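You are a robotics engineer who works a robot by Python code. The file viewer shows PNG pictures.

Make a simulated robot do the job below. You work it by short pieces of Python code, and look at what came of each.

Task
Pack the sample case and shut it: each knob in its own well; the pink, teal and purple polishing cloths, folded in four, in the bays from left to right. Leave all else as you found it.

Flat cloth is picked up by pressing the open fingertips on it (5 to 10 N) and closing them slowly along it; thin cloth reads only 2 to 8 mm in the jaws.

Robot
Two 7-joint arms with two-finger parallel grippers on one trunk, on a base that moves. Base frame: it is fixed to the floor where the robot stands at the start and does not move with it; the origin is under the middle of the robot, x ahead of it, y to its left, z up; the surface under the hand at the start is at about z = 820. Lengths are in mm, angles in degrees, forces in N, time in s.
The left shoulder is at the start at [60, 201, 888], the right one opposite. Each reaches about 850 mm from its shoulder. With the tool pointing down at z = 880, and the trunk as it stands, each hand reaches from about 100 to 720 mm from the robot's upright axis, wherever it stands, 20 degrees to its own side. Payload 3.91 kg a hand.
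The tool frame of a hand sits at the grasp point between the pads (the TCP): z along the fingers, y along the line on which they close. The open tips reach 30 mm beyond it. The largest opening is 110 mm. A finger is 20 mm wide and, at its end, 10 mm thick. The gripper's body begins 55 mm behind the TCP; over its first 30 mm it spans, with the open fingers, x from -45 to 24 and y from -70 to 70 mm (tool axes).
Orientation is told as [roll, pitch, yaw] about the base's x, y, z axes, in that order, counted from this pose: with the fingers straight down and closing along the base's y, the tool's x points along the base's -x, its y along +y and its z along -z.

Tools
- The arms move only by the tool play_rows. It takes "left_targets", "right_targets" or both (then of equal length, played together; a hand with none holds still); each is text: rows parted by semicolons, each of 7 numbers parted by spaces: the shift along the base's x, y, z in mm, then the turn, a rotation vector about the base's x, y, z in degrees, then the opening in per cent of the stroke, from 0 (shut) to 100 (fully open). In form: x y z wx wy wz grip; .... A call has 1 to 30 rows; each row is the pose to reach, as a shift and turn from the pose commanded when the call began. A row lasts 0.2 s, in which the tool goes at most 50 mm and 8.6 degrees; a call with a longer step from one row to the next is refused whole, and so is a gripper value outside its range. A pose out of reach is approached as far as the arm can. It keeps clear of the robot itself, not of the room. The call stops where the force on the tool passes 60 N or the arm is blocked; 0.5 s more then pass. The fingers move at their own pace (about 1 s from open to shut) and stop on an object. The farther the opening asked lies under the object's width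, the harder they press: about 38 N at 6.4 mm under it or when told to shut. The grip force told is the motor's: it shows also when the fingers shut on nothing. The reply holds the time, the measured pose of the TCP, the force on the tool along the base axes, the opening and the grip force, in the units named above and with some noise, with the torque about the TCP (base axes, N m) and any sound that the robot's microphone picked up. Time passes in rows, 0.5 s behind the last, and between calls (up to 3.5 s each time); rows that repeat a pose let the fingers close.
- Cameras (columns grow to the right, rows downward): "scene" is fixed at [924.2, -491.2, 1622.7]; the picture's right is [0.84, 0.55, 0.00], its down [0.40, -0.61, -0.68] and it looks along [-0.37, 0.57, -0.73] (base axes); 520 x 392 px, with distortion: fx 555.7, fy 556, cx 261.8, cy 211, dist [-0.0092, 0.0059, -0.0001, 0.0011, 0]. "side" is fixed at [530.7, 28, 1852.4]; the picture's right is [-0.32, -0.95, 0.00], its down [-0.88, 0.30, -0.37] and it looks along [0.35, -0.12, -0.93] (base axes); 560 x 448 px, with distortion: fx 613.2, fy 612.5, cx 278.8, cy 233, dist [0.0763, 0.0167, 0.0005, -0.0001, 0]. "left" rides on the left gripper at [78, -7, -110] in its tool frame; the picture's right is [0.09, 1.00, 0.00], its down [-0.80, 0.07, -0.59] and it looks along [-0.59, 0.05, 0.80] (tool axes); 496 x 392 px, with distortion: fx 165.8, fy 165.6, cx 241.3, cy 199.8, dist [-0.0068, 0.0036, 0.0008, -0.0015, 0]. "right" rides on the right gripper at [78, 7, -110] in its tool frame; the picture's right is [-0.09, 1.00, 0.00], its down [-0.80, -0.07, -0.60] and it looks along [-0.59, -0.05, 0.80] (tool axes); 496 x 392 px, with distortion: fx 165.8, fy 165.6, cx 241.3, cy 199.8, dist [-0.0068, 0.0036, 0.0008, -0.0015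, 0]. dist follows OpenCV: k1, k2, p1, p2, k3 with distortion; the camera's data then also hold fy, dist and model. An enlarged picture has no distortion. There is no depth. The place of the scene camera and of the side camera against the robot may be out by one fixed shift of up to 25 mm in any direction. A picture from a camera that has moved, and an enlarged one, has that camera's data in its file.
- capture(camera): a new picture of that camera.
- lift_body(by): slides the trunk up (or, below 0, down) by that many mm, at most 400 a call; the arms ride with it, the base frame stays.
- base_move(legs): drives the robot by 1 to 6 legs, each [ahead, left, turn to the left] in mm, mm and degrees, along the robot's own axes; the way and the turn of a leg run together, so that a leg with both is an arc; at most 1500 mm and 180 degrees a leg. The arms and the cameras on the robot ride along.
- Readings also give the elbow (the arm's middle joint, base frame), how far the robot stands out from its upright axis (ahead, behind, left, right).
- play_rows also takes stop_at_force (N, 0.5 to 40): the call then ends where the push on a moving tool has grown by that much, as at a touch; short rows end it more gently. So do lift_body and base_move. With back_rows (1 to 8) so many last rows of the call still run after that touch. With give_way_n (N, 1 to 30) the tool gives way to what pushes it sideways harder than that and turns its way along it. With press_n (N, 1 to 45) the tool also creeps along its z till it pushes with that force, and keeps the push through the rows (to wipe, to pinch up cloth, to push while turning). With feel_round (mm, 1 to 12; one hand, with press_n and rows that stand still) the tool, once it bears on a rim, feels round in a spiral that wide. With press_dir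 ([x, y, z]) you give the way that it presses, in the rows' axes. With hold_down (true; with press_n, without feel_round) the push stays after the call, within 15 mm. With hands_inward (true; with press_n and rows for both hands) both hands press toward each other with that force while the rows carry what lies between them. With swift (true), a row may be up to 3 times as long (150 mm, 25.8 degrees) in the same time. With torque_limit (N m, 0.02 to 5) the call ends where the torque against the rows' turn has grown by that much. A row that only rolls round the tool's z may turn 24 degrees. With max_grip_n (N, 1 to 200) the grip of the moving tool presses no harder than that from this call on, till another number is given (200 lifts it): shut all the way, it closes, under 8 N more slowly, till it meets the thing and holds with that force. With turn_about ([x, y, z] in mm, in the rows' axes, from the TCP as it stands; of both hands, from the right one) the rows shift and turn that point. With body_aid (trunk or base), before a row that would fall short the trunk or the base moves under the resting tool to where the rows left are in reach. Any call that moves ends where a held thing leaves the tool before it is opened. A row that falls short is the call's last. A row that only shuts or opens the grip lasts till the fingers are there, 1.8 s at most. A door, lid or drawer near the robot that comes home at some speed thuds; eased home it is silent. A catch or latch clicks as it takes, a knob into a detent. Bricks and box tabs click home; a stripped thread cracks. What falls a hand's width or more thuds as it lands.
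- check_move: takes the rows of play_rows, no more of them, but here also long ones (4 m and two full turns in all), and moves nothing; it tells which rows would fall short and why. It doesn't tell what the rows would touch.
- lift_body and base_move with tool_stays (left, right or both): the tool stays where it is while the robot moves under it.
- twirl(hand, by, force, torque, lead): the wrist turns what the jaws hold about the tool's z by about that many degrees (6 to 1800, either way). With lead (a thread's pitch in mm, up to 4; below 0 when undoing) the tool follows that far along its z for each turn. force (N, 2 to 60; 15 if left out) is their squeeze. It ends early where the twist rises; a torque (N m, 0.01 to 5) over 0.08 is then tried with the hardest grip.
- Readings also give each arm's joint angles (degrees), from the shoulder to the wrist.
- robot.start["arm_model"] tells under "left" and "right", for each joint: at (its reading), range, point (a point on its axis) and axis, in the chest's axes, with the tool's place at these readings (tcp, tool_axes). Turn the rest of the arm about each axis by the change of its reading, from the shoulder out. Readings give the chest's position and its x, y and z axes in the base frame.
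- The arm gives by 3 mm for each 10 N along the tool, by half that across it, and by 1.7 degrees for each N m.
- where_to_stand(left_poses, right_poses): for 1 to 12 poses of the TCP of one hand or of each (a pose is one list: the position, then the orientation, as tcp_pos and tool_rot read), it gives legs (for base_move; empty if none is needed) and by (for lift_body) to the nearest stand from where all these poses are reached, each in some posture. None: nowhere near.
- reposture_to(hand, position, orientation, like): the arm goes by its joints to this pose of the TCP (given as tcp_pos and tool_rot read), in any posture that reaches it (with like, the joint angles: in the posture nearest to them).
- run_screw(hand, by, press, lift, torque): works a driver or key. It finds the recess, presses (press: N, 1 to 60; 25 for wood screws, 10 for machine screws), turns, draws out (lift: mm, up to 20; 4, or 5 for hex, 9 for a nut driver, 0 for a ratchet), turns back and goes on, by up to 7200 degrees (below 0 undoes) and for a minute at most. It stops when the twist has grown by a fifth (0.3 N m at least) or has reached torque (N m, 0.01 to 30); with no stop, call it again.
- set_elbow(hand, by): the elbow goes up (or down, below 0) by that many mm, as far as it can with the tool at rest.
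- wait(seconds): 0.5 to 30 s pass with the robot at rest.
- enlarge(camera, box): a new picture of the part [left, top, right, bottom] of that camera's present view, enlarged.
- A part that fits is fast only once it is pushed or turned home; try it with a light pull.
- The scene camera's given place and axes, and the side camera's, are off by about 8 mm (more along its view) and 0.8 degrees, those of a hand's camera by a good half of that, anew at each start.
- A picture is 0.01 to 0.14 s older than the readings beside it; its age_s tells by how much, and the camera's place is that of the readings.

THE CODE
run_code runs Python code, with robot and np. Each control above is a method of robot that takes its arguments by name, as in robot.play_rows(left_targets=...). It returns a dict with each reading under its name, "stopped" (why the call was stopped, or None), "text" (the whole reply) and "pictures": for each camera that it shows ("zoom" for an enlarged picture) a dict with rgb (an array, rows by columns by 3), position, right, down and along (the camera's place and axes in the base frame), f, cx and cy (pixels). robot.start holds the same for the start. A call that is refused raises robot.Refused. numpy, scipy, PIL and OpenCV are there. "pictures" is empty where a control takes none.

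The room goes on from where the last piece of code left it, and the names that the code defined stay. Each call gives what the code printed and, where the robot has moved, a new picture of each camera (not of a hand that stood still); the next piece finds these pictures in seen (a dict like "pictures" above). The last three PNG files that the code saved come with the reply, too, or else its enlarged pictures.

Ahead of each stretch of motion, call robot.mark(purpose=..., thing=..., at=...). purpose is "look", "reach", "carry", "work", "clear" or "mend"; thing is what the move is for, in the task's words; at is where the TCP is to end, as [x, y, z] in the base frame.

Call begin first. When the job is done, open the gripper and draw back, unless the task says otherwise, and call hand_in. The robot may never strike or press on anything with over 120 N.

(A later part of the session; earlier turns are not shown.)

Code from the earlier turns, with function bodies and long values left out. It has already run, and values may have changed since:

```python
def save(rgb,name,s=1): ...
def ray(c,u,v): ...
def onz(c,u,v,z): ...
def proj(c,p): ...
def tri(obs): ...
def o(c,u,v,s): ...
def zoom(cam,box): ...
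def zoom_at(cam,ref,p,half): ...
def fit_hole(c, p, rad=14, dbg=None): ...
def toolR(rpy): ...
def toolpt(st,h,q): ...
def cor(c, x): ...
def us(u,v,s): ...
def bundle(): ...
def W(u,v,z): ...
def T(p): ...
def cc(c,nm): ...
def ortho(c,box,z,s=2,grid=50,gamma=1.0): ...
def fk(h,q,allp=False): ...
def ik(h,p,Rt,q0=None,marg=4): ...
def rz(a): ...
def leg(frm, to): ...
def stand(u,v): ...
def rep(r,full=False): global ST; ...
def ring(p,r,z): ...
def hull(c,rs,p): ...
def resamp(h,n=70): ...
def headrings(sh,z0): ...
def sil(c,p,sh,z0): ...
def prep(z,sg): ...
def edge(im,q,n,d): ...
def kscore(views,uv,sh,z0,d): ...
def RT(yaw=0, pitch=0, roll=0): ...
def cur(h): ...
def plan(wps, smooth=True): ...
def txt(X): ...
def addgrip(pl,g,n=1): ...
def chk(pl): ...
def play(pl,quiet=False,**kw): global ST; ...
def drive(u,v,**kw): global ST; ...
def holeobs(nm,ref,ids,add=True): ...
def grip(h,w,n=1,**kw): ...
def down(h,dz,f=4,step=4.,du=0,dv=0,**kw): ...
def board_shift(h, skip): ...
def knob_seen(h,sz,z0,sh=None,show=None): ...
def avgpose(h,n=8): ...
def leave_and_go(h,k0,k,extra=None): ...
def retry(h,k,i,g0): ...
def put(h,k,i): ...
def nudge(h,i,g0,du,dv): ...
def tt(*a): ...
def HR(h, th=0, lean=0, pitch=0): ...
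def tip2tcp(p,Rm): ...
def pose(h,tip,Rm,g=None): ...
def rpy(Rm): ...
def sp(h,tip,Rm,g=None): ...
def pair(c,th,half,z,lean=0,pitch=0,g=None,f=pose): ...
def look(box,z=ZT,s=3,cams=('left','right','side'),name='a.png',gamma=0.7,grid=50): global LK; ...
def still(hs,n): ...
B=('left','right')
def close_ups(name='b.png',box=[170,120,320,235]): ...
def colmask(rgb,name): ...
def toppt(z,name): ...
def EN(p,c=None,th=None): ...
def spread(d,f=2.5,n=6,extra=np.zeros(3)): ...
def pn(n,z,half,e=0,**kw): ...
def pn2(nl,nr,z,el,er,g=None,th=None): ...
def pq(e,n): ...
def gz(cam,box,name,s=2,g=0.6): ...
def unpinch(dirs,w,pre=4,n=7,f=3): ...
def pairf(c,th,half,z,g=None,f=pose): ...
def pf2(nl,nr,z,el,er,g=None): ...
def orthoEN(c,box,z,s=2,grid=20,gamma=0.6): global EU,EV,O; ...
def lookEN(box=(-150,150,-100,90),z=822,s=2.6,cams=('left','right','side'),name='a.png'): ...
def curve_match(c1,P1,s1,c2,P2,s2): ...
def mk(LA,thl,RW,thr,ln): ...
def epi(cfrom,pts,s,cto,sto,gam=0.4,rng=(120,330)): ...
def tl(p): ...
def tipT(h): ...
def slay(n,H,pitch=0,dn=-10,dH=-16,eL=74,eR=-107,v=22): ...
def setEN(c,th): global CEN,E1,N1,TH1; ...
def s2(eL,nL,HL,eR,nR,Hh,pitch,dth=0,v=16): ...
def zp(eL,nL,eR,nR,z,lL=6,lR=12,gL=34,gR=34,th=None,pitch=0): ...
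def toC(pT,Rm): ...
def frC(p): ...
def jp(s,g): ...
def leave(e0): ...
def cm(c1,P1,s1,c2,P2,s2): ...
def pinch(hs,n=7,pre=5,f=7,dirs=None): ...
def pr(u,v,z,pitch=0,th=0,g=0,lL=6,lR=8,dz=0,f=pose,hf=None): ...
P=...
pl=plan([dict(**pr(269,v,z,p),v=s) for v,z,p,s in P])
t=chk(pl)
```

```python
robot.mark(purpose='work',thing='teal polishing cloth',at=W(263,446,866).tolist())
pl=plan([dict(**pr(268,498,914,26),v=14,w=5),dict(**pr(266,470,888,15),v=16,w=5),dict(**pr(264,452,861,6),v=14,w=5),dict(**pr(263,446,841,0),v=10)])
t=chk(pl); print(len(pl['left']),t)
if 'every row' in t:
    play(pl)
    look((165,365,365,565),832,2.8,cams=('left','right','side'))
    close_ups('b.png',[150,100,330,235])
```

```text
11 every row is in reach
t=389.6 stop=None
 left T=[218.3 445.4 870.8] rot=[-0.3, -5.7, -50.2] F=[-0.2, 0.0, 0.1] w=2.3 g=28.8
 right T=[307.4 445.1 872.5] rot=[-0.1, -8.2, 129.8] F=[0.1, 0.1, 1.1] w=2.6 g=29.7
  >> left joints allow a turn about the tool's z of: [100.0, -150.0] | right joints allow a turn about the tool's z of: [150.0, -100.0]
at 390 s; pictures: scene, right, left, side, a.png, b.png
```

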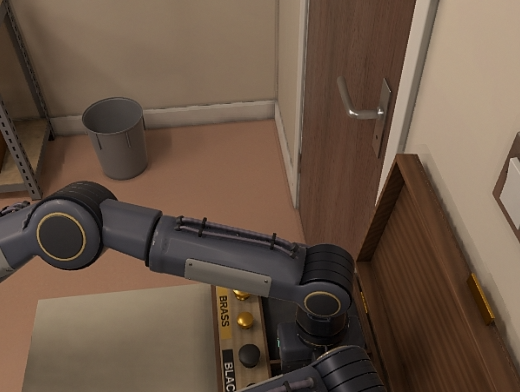

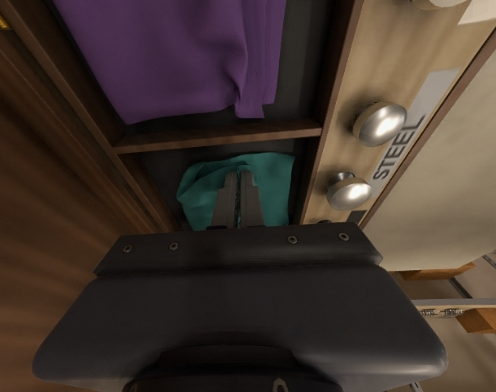

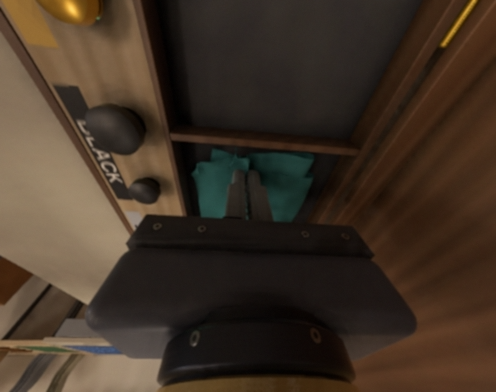

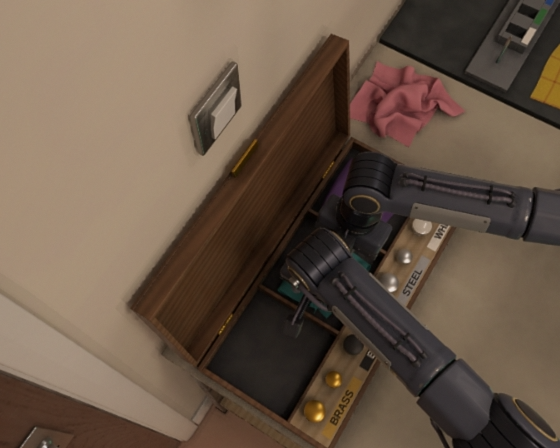

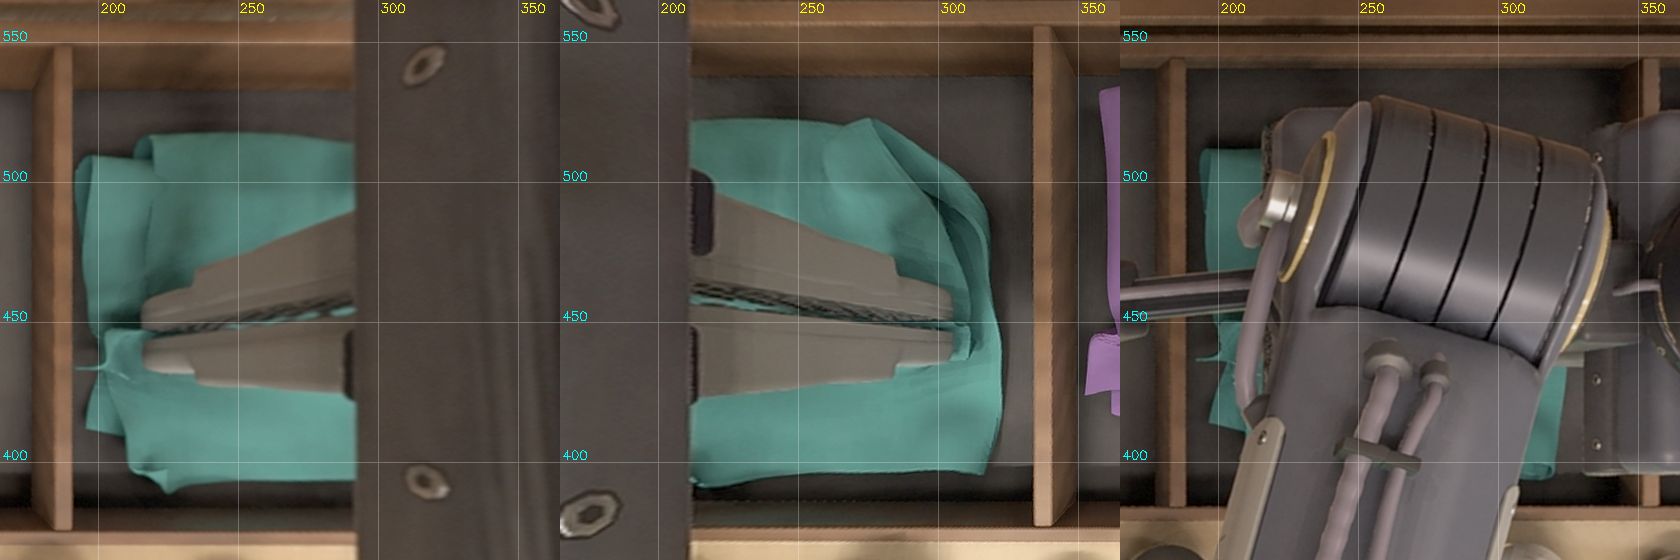

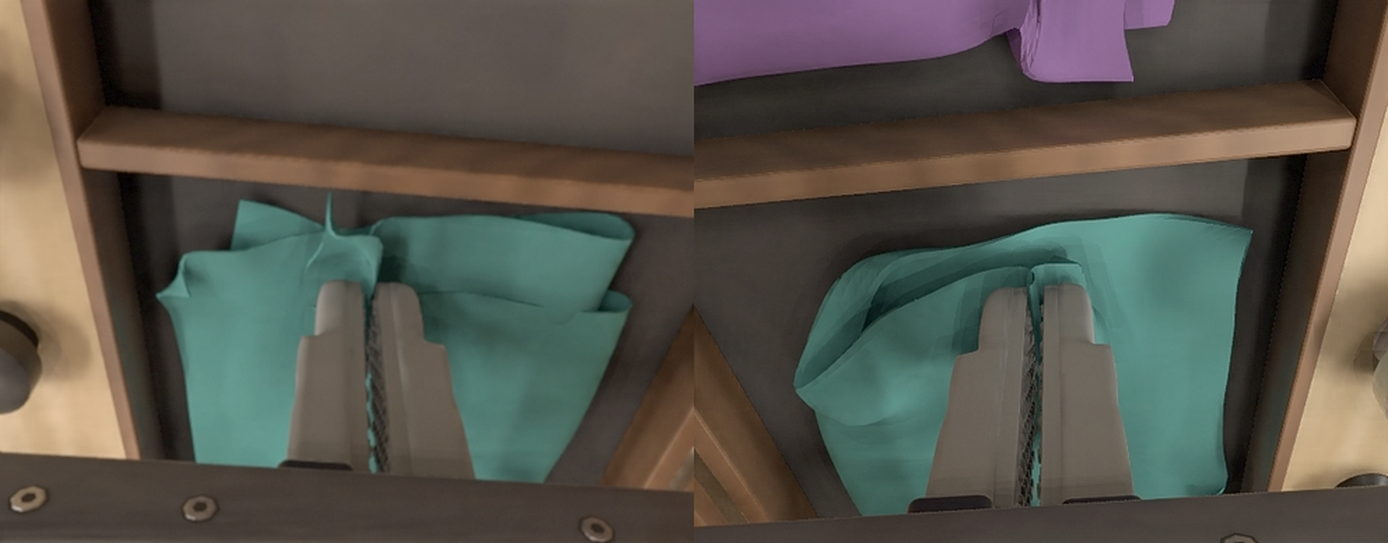

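```python
robot.mark(purpose='clear',thing='teal polishing cloth',at=W(263,428,900).tolist())
down(B,12,f=2.5,step=3,quiet=True)
unpinch({'left':(0,-1),'right':(0,-1)},37,pre=3,n=8,f=3.5)
pl=plan([dict(**pr(263,427,848,0,g=37),v=10),dict(**pr(263,420,880,0,g=37),v=18)])
play(pl)
look((165,365,365,565),832,2.8,cams=('left','right','side'))
close_ups('b.png',[150,100,330,235])
```

```text
t=390.7 stop=stopped in row 3 (right hand): the force on the tool changed by as much as was asked; the commanded pose now lies on the row's line, as far along as the tool got
 left T=[218.4 444.8 866.7] rot=[-0.3, -5.7, -50.2] F=[0.8, -0.4, 0.3] w=2.3 g=29.0
 right T=[309.2 445.8 869.5] rot=[-0.2, -8.2, 129.8] F=[0.2, -0.1, -0.2] w=2.6 g=30.2
  >> left joints allow a turn about the tool's z of: [100.0, -150.0] | right joints allow a turn about the tool's z of: [150.0, -100.0] | stopped in row 3 (right hand): the force on the tool changed by as much as was asked; the commanded pose now lies on the row's line, as far along as the tool got
t=393.4 stop=None
 left T=[218.  427.2 860.8] rot=[0.0, -6.0, -50.2] F=[1.1, -0.1, 2.8] w=36.5 g=0.2
 right T=[309.  426.3 860.6] rot=[0.1, -7.9, 129.7] F=[0.4, -0.6, 2.4] w=37.1 g=0.4
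  >> left joints allow a turn about the tool's z of: [110.0, -150.0] | right joints allow a turn about the tool's z of: [150.0, -100.0]
t=394.9 stop=None
 left T=[220.3 419.6 909.8] rot=[-0.1, -6.0, -50.2] F=[1.0, -0.3, 0.2] w=36.5 g=0.1
 right T=[306.4 419.7 908.7] rot=[0.1, -7.8, 129.7] F=[0.1, 0.1, -0.3] w=37.1 g=0.1
  >> left joints allow a turn about the tool's z of: [110.0, -150.0] | right joints allow a turn about the tool's z of: [150.0, -100.0]
at 395 s; pictures: scene, right, left, side, a.png, b.png
```

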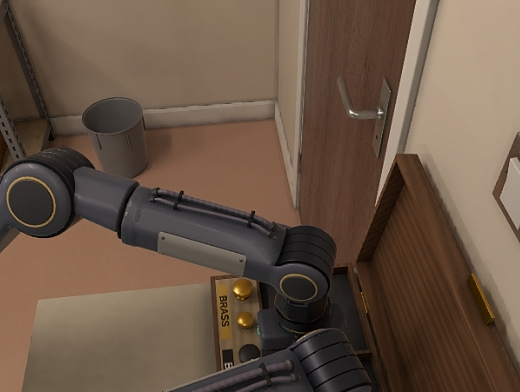

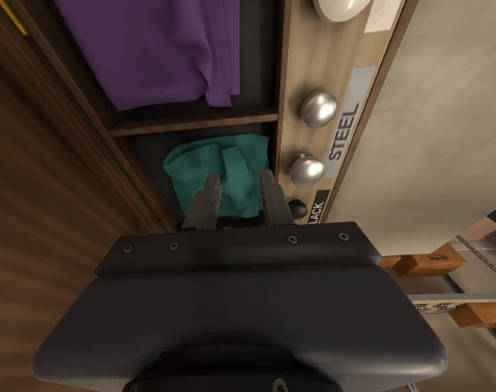

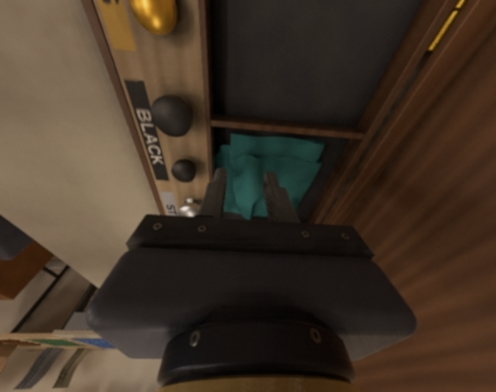

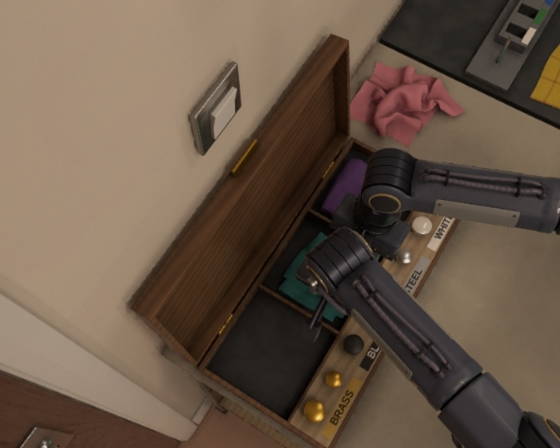

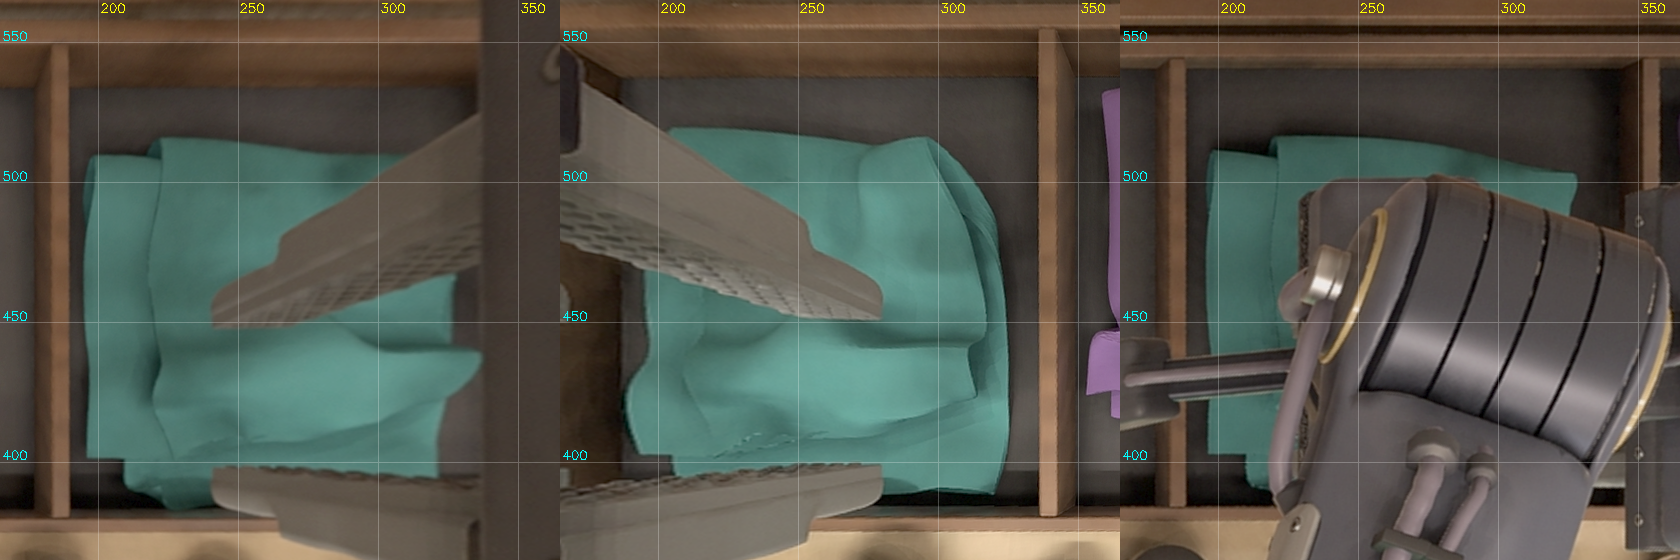

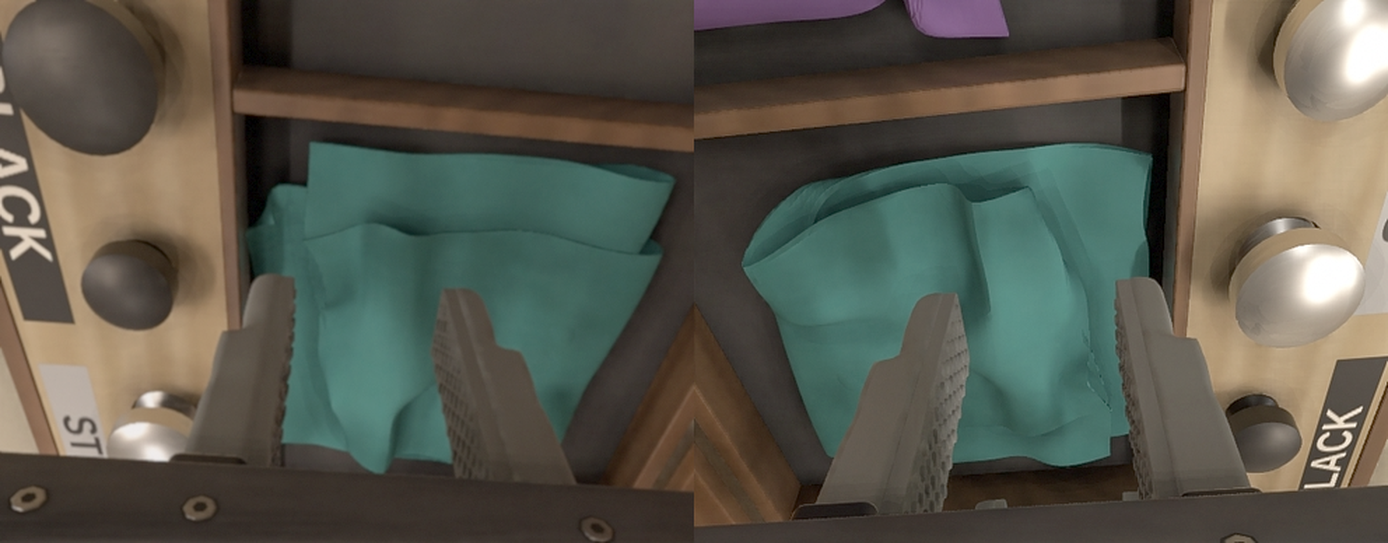

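```python
zl=gz('left',[205,120,335,223],'a.png',2.2,0.45)
zr=gz('right',[155,120,285,223],'b.png',2.2,0.45)
zs=gz('side',[275,225,345,295],'c.png',1.6,0.45)
```

```text
at 395 s; pictures: a.png, b.png, c.png
```

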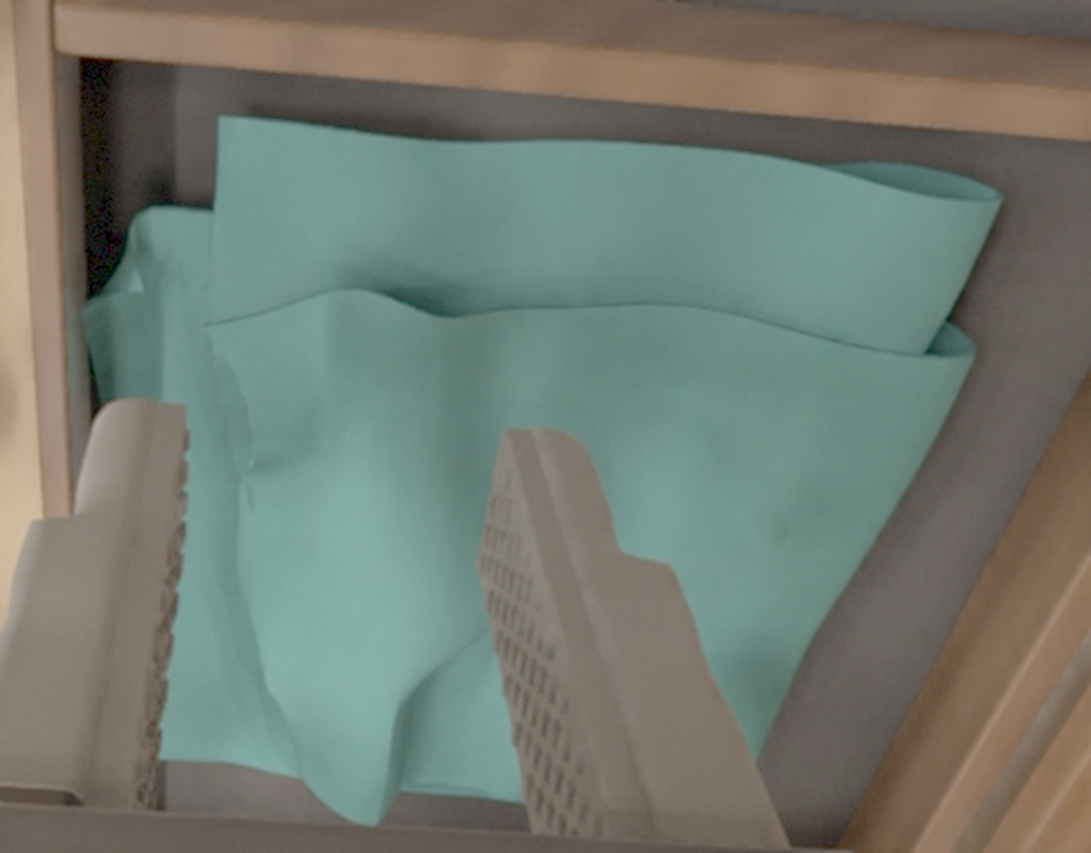

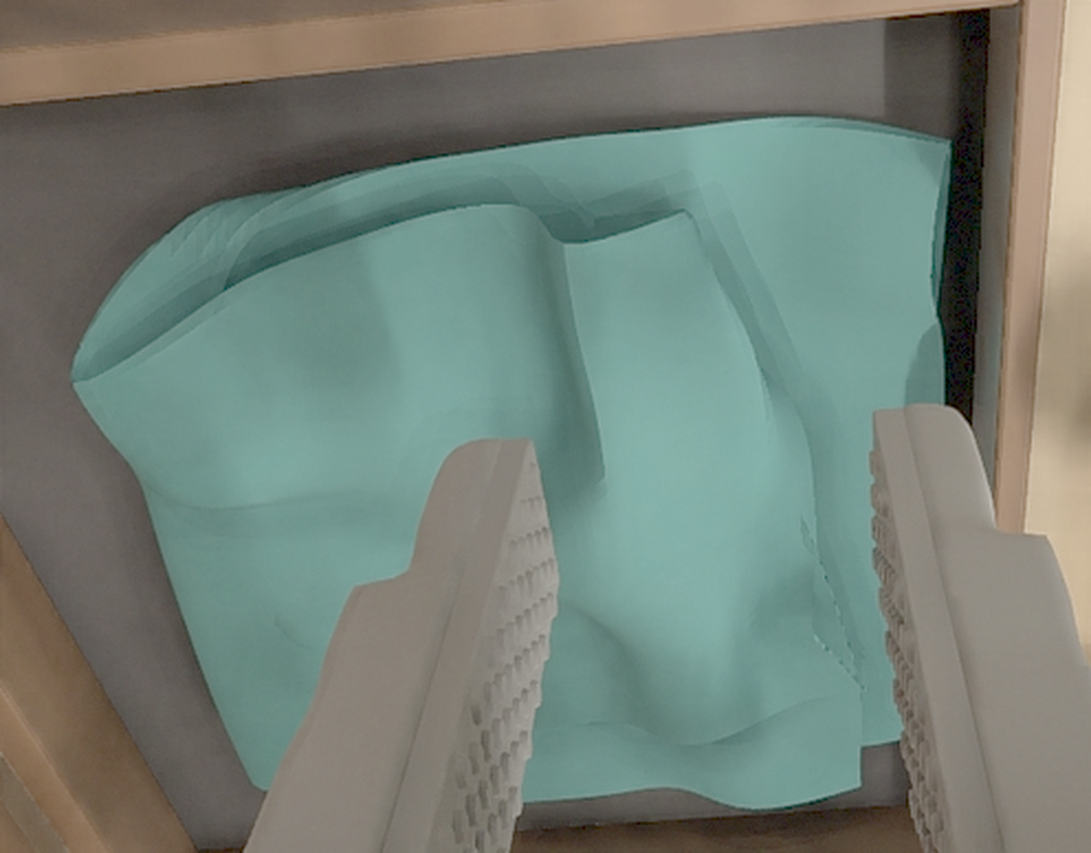

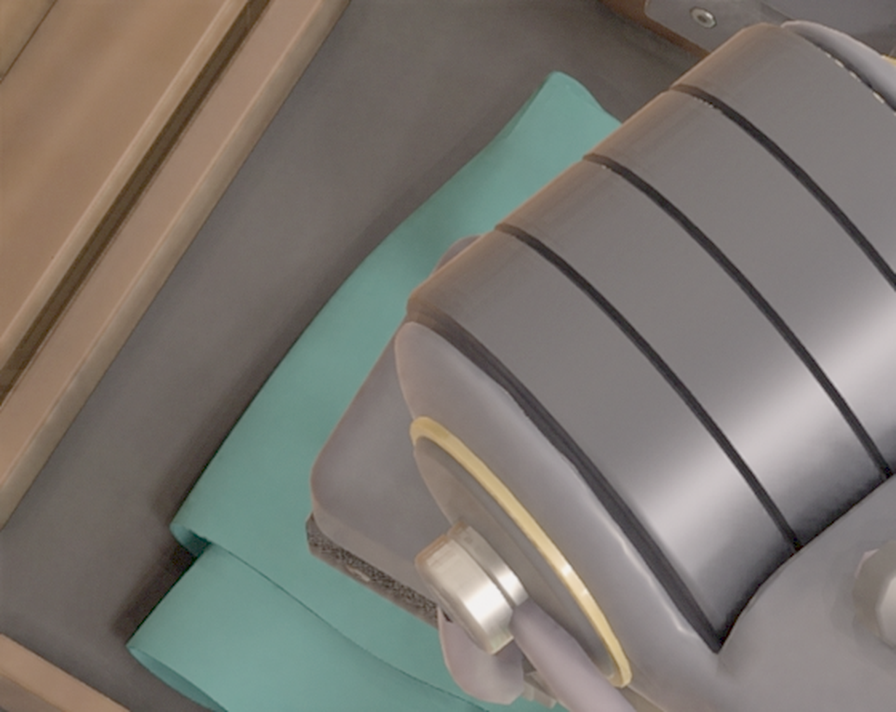

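```python
cd=cc(zs,'side'); cr=cc(zr,'right'); cl=cc(zl,'left')
print('cone',tt(o(cr,75,380,2.2),o(cd,555,73,1.6)))
print('ridge',tt(o(cr,562,242,2.2),o(cl,375,824,2.2)),tt(o(cr,620,238,2.2),o(cl,375,824,2.2)))
print('top fold corner',tt(o(cr,688,212,2.2),o(cl,300,778,2.2)))
print('D',tt(o(cr,855,688,2.2),o(cl,207,325,2.2)),'C',tt(o(cr,860,785,2.2),o(cl,221,117,2.2)))
print('left fold',tt(o(cl,1001,198,2.2),o(cd,128,648,1.6)),tt(o(cl,975,352,2.2),o(cd,171,526,1.6)))
```

```text
cone (array([314.7, 497.3, 863.7]), [0.7, 0.7])
ridge (array([318.6, 437.3, 847.5]), [0.9, 0.9]) (array([318.1, 433.7, 847.5]), [2.6, 2.6])
top fold corner (array([316.7, 422.5, 838.7]), [0.4, 0.4])
D (array([224.7, 402.4, 836. ]), [1.0, 1.0]) C (array([195.5, 402.5, 833.5]), [0.4, 0.4])
left fold (array([198.5, 510.9, 829.7]), [0.5, 0.5]) (array([220.2, 515.5, 833. ]), [0.7, 0.7])
at 395 s; pictures: none, as the robot has not moved
```

```python
zp_=gz('side',[345,55,470,155],'a.png',2.4,0.8)
look((530,770,370,620),824,3.6,cams=('side',),name='b.png',gamma=0.8)
```

```text
at 395 s; pictures: a.png, b.png
```

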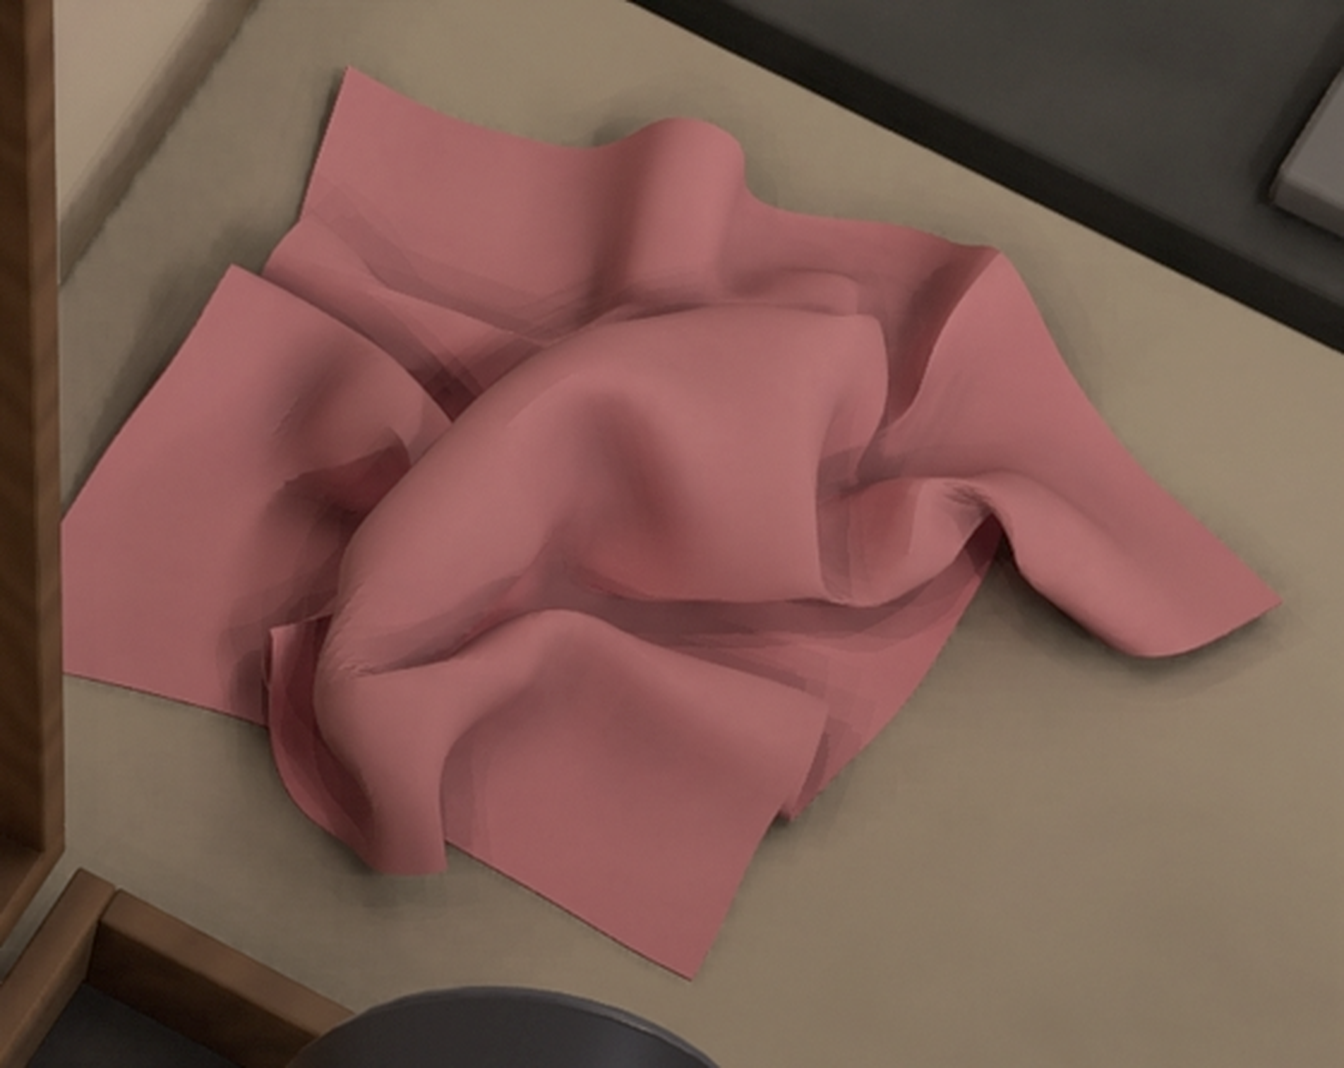

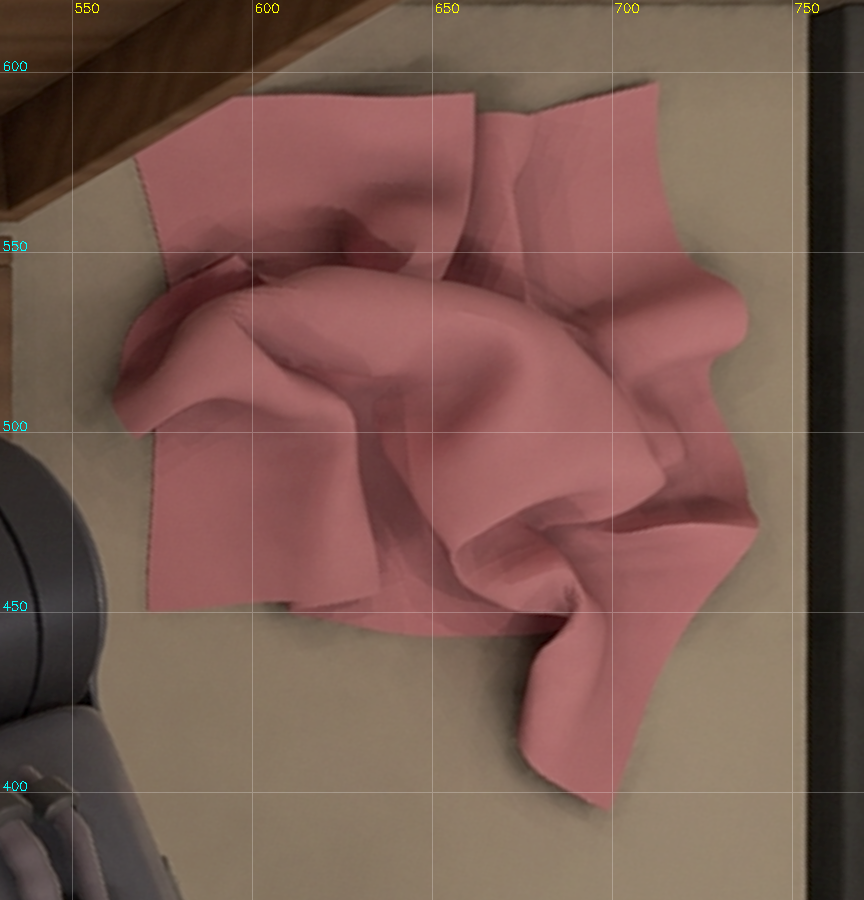

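```python
LW=pose('left',(270,230,935),HR('left',-40,0),28)
for ln,pt in [(8,0),(12,0),(12,3),(14,6)]:
    pl=plan([dict(left=pose('left',(222,380,915),HR('left',-5,4),34),right=pose('right',(304,461,876),HR('right',0,ln,pt),48),v=22),dict(left=pose('left',(235,330,930),HR('left',-15,2),30),right=pose('right',(304,461,834),HR('right',0,ln,pt),48))])
    print(ln,pt,chk(pl)[:150])
for ln in (0,4,8,12):
  pl=plan([dict(left=LW,right=pose('right',(450,440,915),HR('right',-45,8),30)),dict(right=pose('right',(592,469,880),HR('right',-90,ln),26)),dict(right=pose('right',(592,469,822),HR('right',-90,ln),26))])
  print(ln,chk(pl)[:150])
for ln in (-5,-10,-15):
  pl=plan([dict(left=LW,right=pose('right',(450,440,915),HR('right',-45,8),30)),dict(right=pose('right',(592,469,880),HR('right',-90,8),26)),dict(right=pose('right',(570,50,840),HR('right',-90,0),26)),
     dict(left=pose('left',(588,265,880),HR('left',-92,ln))),dict(left=pose('left',(588,265,822),HR('left',-92,ln)))])
  print(ln,chk(pl)[:200])
```

```text
8 0 right hand would fall short: row 4, 5 (row 4: joint 4 at its end (1 is at the shoulder); short by 7.0 mm and 0.0 degrees; the last pose is in reach wi
12 0 every row is in reach
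12 3 every row is in reach
14 6 every row is in reach
0 every row is in reach
4 every row is in reach
8 every row is in reach
12 every row is in reach
-5 every row is in reach
-10 every row is in reach
-15 every row is in reach
at 395 s; pictures: scene, side
```

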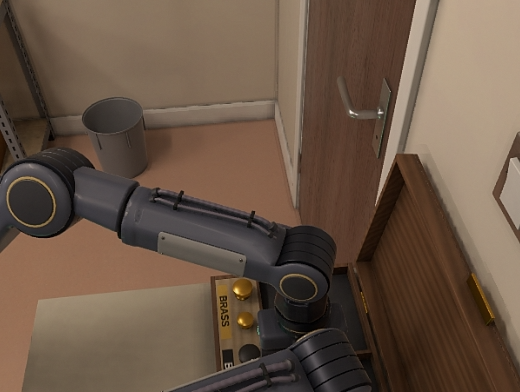

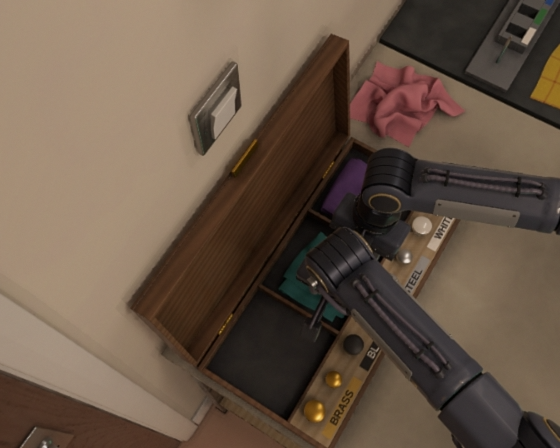

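```python
robot.mark(purpose='work',thing='teal polishing cloth',at=W(310,461,861).tolist())
pl=plan([dict(left=pose('left',(222,400,910),HR('left',-5,4),34),right=pose('right',(305,460,878),HR('right',0,12),48),v=18),
         dict(left=pose('left',(232,340,930),HR('left',-15,2),30),right=pose('right',(305,460,856),HR('right',0,12),48),v=22),
         dict(left=LW,right=pose('right',(305,460,836),HR('right',0,12),48),v=26)])
print(chk(pl)); play(pl,quiet=True)
play(still(('right',),5),press_n=5,press_dir=[0,0,-1])
robot.mark(purpose='reach',thing='pink polishing cloth',at=W(592,468,885).tolist())
pl=plan([dict(right=pose('right',(305,458,862),HR('right',0,12),48),v=14),dict(right=pose('right',(340,448,905),HR('right',-10,10),40),v=28)])
play(pl,quiet=True)
zr=gz('right',[150,140,300,235],'a.png',2.2,0.45)
```

```text
every row is in reach
  >> left joints allow a turn about the tool's z of: [100.0, -220.0] | right joints allow a turn about the tool's z of: [250.0, -90.0]
t=400.7 stop=None
 left T=[270.4 229.4 963.1] rot=[-0.1, 0.1, -90.0] F=[1.1, -0.9, 0.3] w=28.0 g=0.0
 right T=[312.  457.9 861.3] rot=[-0.2, -12.3, 130.4] F=[-0.8, 0.4, 5.6] w=45.7 g=0.3
  >> right joints allow a turn about the tool's z of: [250.0, -90.0]
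  >> right joints allow a turn about the tool's z of: [240.0, -110.0]
at 403 s; pictures: scene, right, left, side, a.png
```

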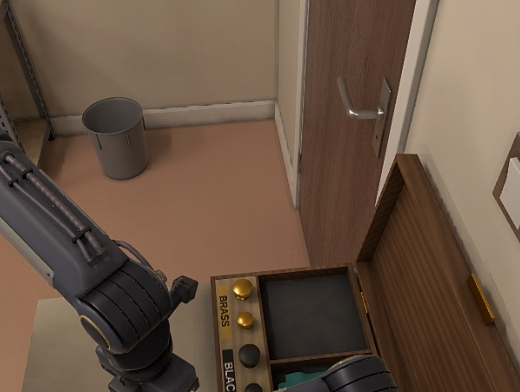

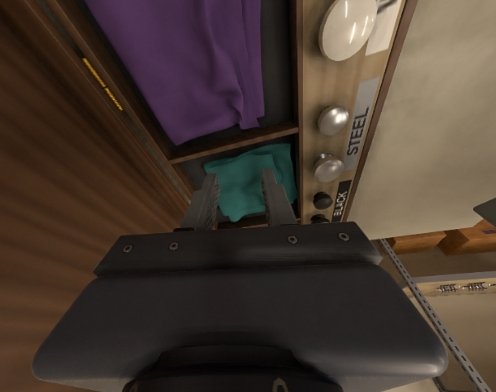

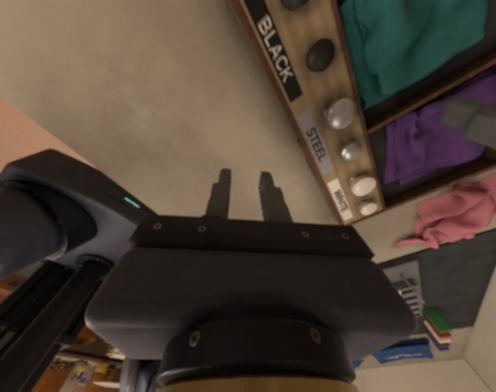

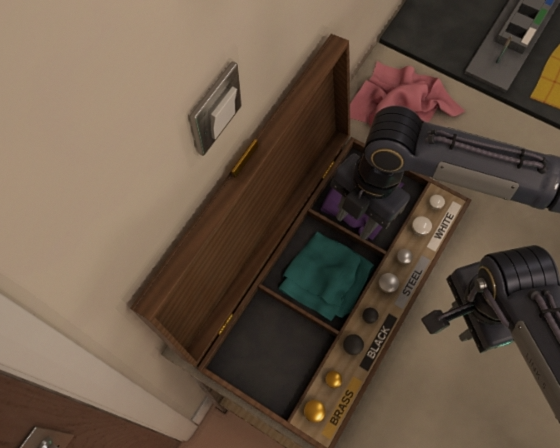

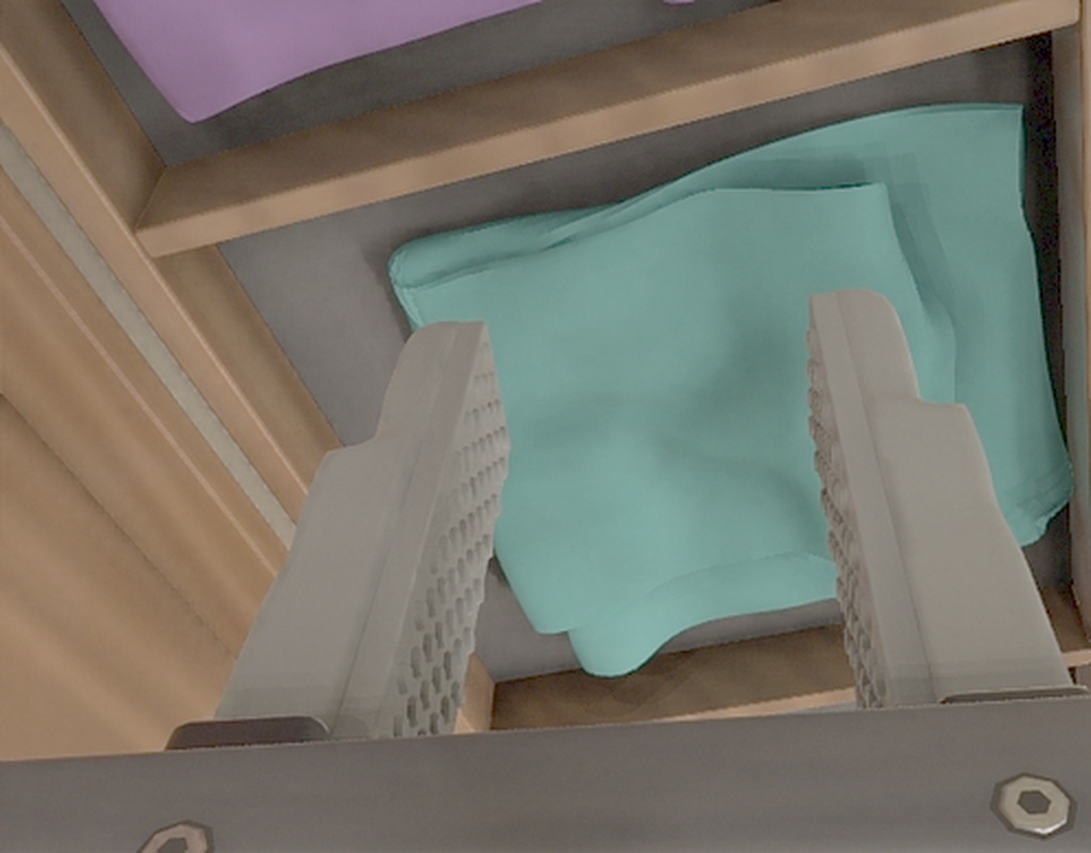

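```python
pl=plan([dict(right=pose('right',(480,445,915),HR('right',-55,6),32),v=36),dict(right=pose('right',(580,462,890),HR('right',-86,3),27),v=30),dict(right=pose('right',(592,466,856),HR('right',-90,2),27),v=16)])
print(chk(pl)); play(pl)
look((545,665,425,545),823,5,cams=('right','side'),gamma=0.8)
```

```text
every row is in reach
t=406.7 stop=None
 left T=[271.  229.5 963.2] rot=[-0.1, 0.2, -90.1] F=[-0.2, 0.3, -0.4] w=28.0 g=0.1
 right T=[592.8 467.3 886.4] rot=[0.2, -2.0, 39.9] F=[0.6, 0.1, 0.5] w=26.7 g=0.0
  >> right joints allow a turn about the tool's z of: [180.0, -170.0]
at 407 s; pictures: scene, right, side, a.png
```

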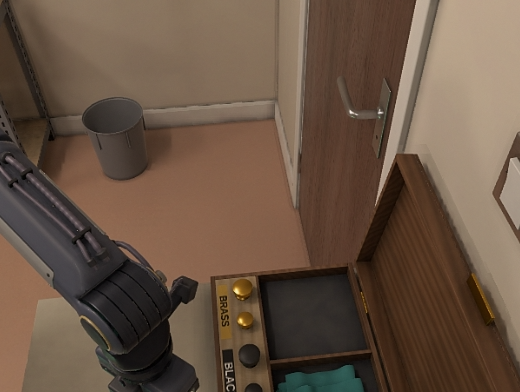

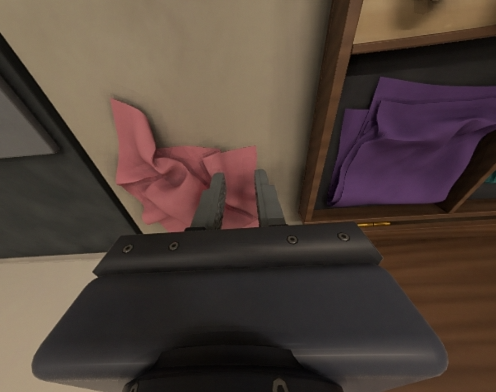

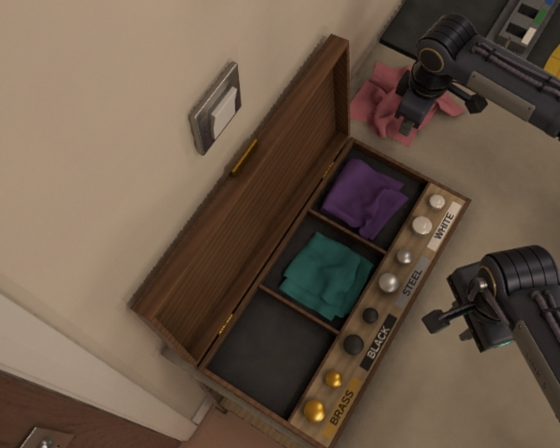

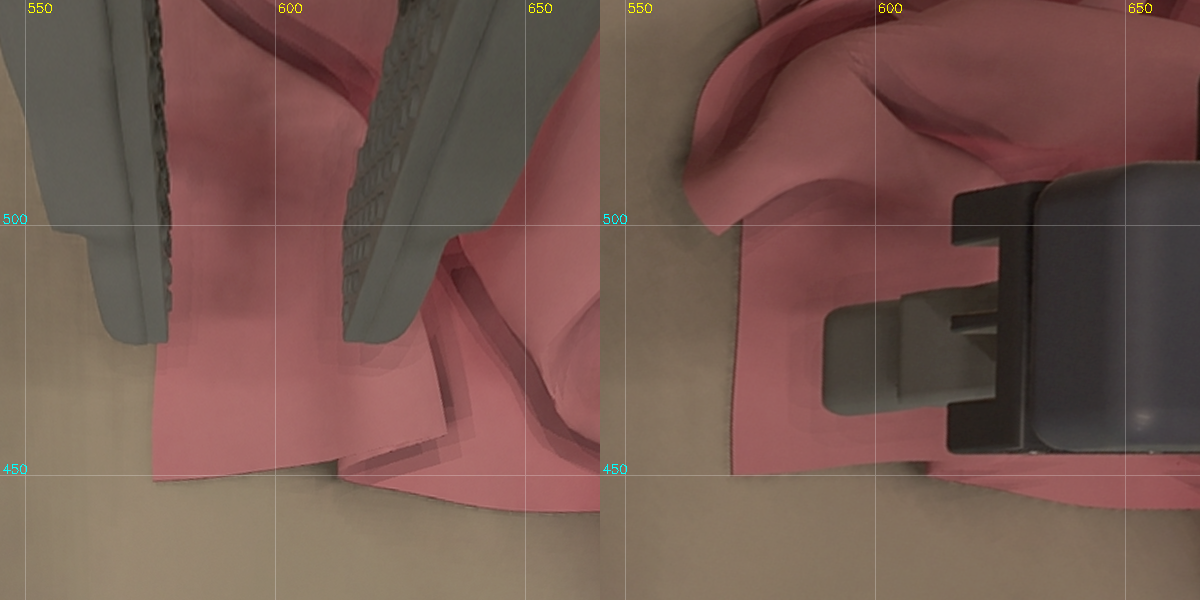

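```python
pl=plan([dict(right=pose('right',(596,464,840),HR('right',-90,1),25),v=12),dict(right=pose('right',(596,464,827),HR('right',-90,1),25),v=8)])
play(pl,quiet=True)
pinch(('right',),n=7,pre=4,f=7)
zr=gz('right',[185,130,295,217],'a.png',2,0.8)
```

```text
>> right joints allow a turn about the tool's z of: [190.0, -170.0]
  >> right joints allow a turn about the tool's z of: [190.0, -170.0]
t=412.3 stop=None
 left T=[270.9 229.4 963.2] rot=[-0.1, 0.2, -90.1] F=[0.9, 0.4, -0.2] w=28.0 g=0.0
 right T=[596.3 460.9 852.3] rot=[-0.3, -1.1, 40.0] F=[-0.3, -0.3, 7.7] w=0.1 g=29.9
at 412 s; pictures: scene, right, side, a.png
```

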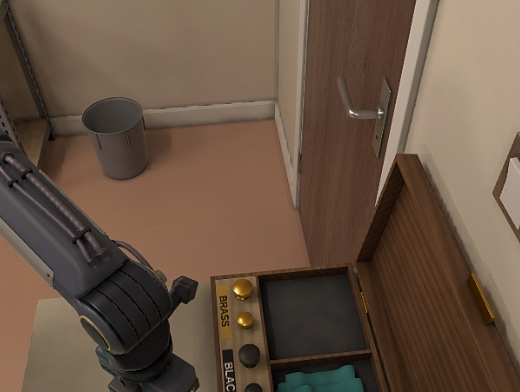

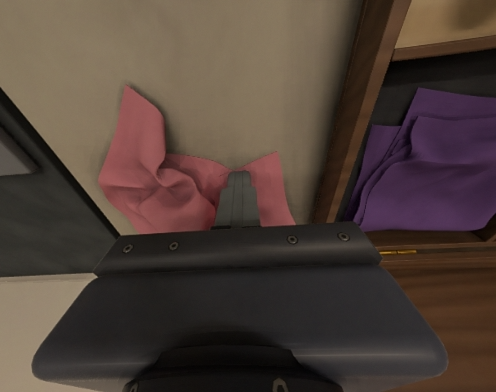

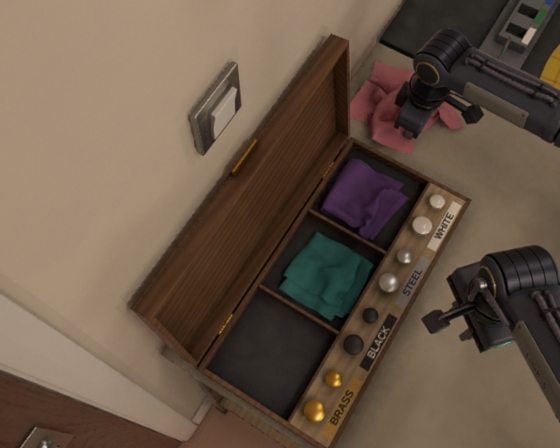

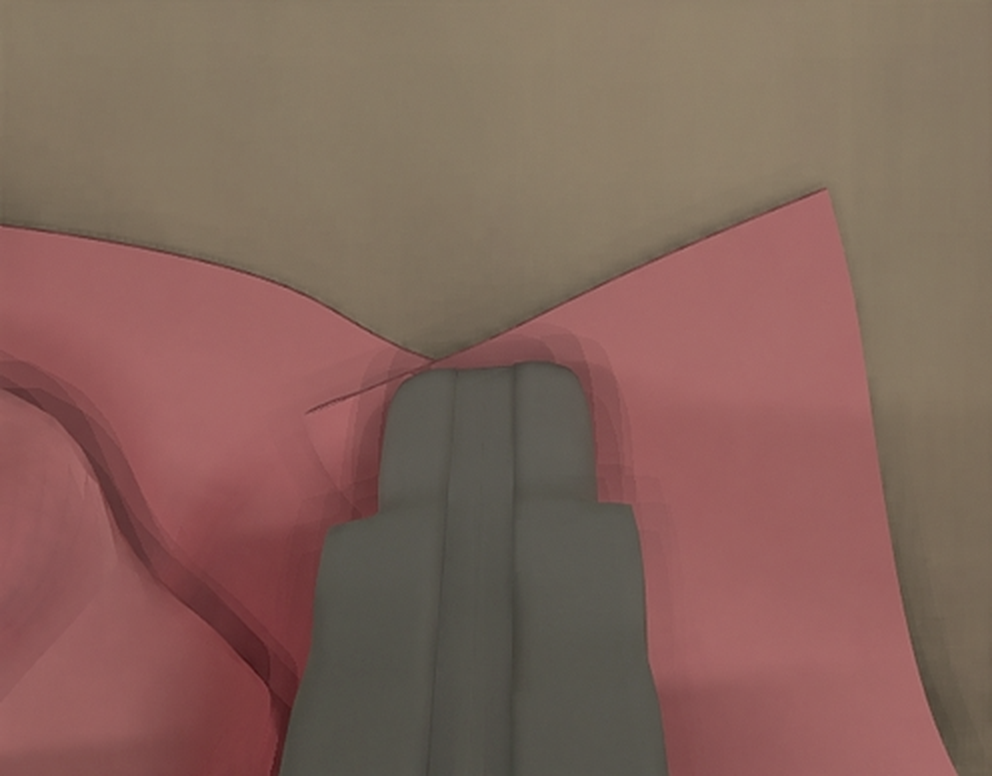

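```python
robot.mark(purpose='mend',thing='pink polishing cloth',at=W(585,460,853).tolist())
pl=plan([dict(right=pose('right',(595,461,834),HR('right',-90,1,1),0),v=8),dict(right=pose('right',(587,461,842),HR('right',-85,1,4),24),n=3)])
play(pl)
look((535,655,415,535),823,5,cams=('right','side'),gamma=0.8)
```

```text
t=414.8 stop=None
 left T=[271.  229.5 963.2] rot=[-0.1, 0.2, -90.1] F=[-0.1, 0.8, 0.6] w=28.0 g=0.0
 right T=[584.8 458.4 867.8] rot=[-3.7, -0.7, 44.7] F=[-0.6, 0.0, -0.4] w=23.8 g=0.0
  >> right joints allow a turn about the tool's z of: [190.0, -170.0]
at 415 s; pictures: scene, right, side, a.png
```

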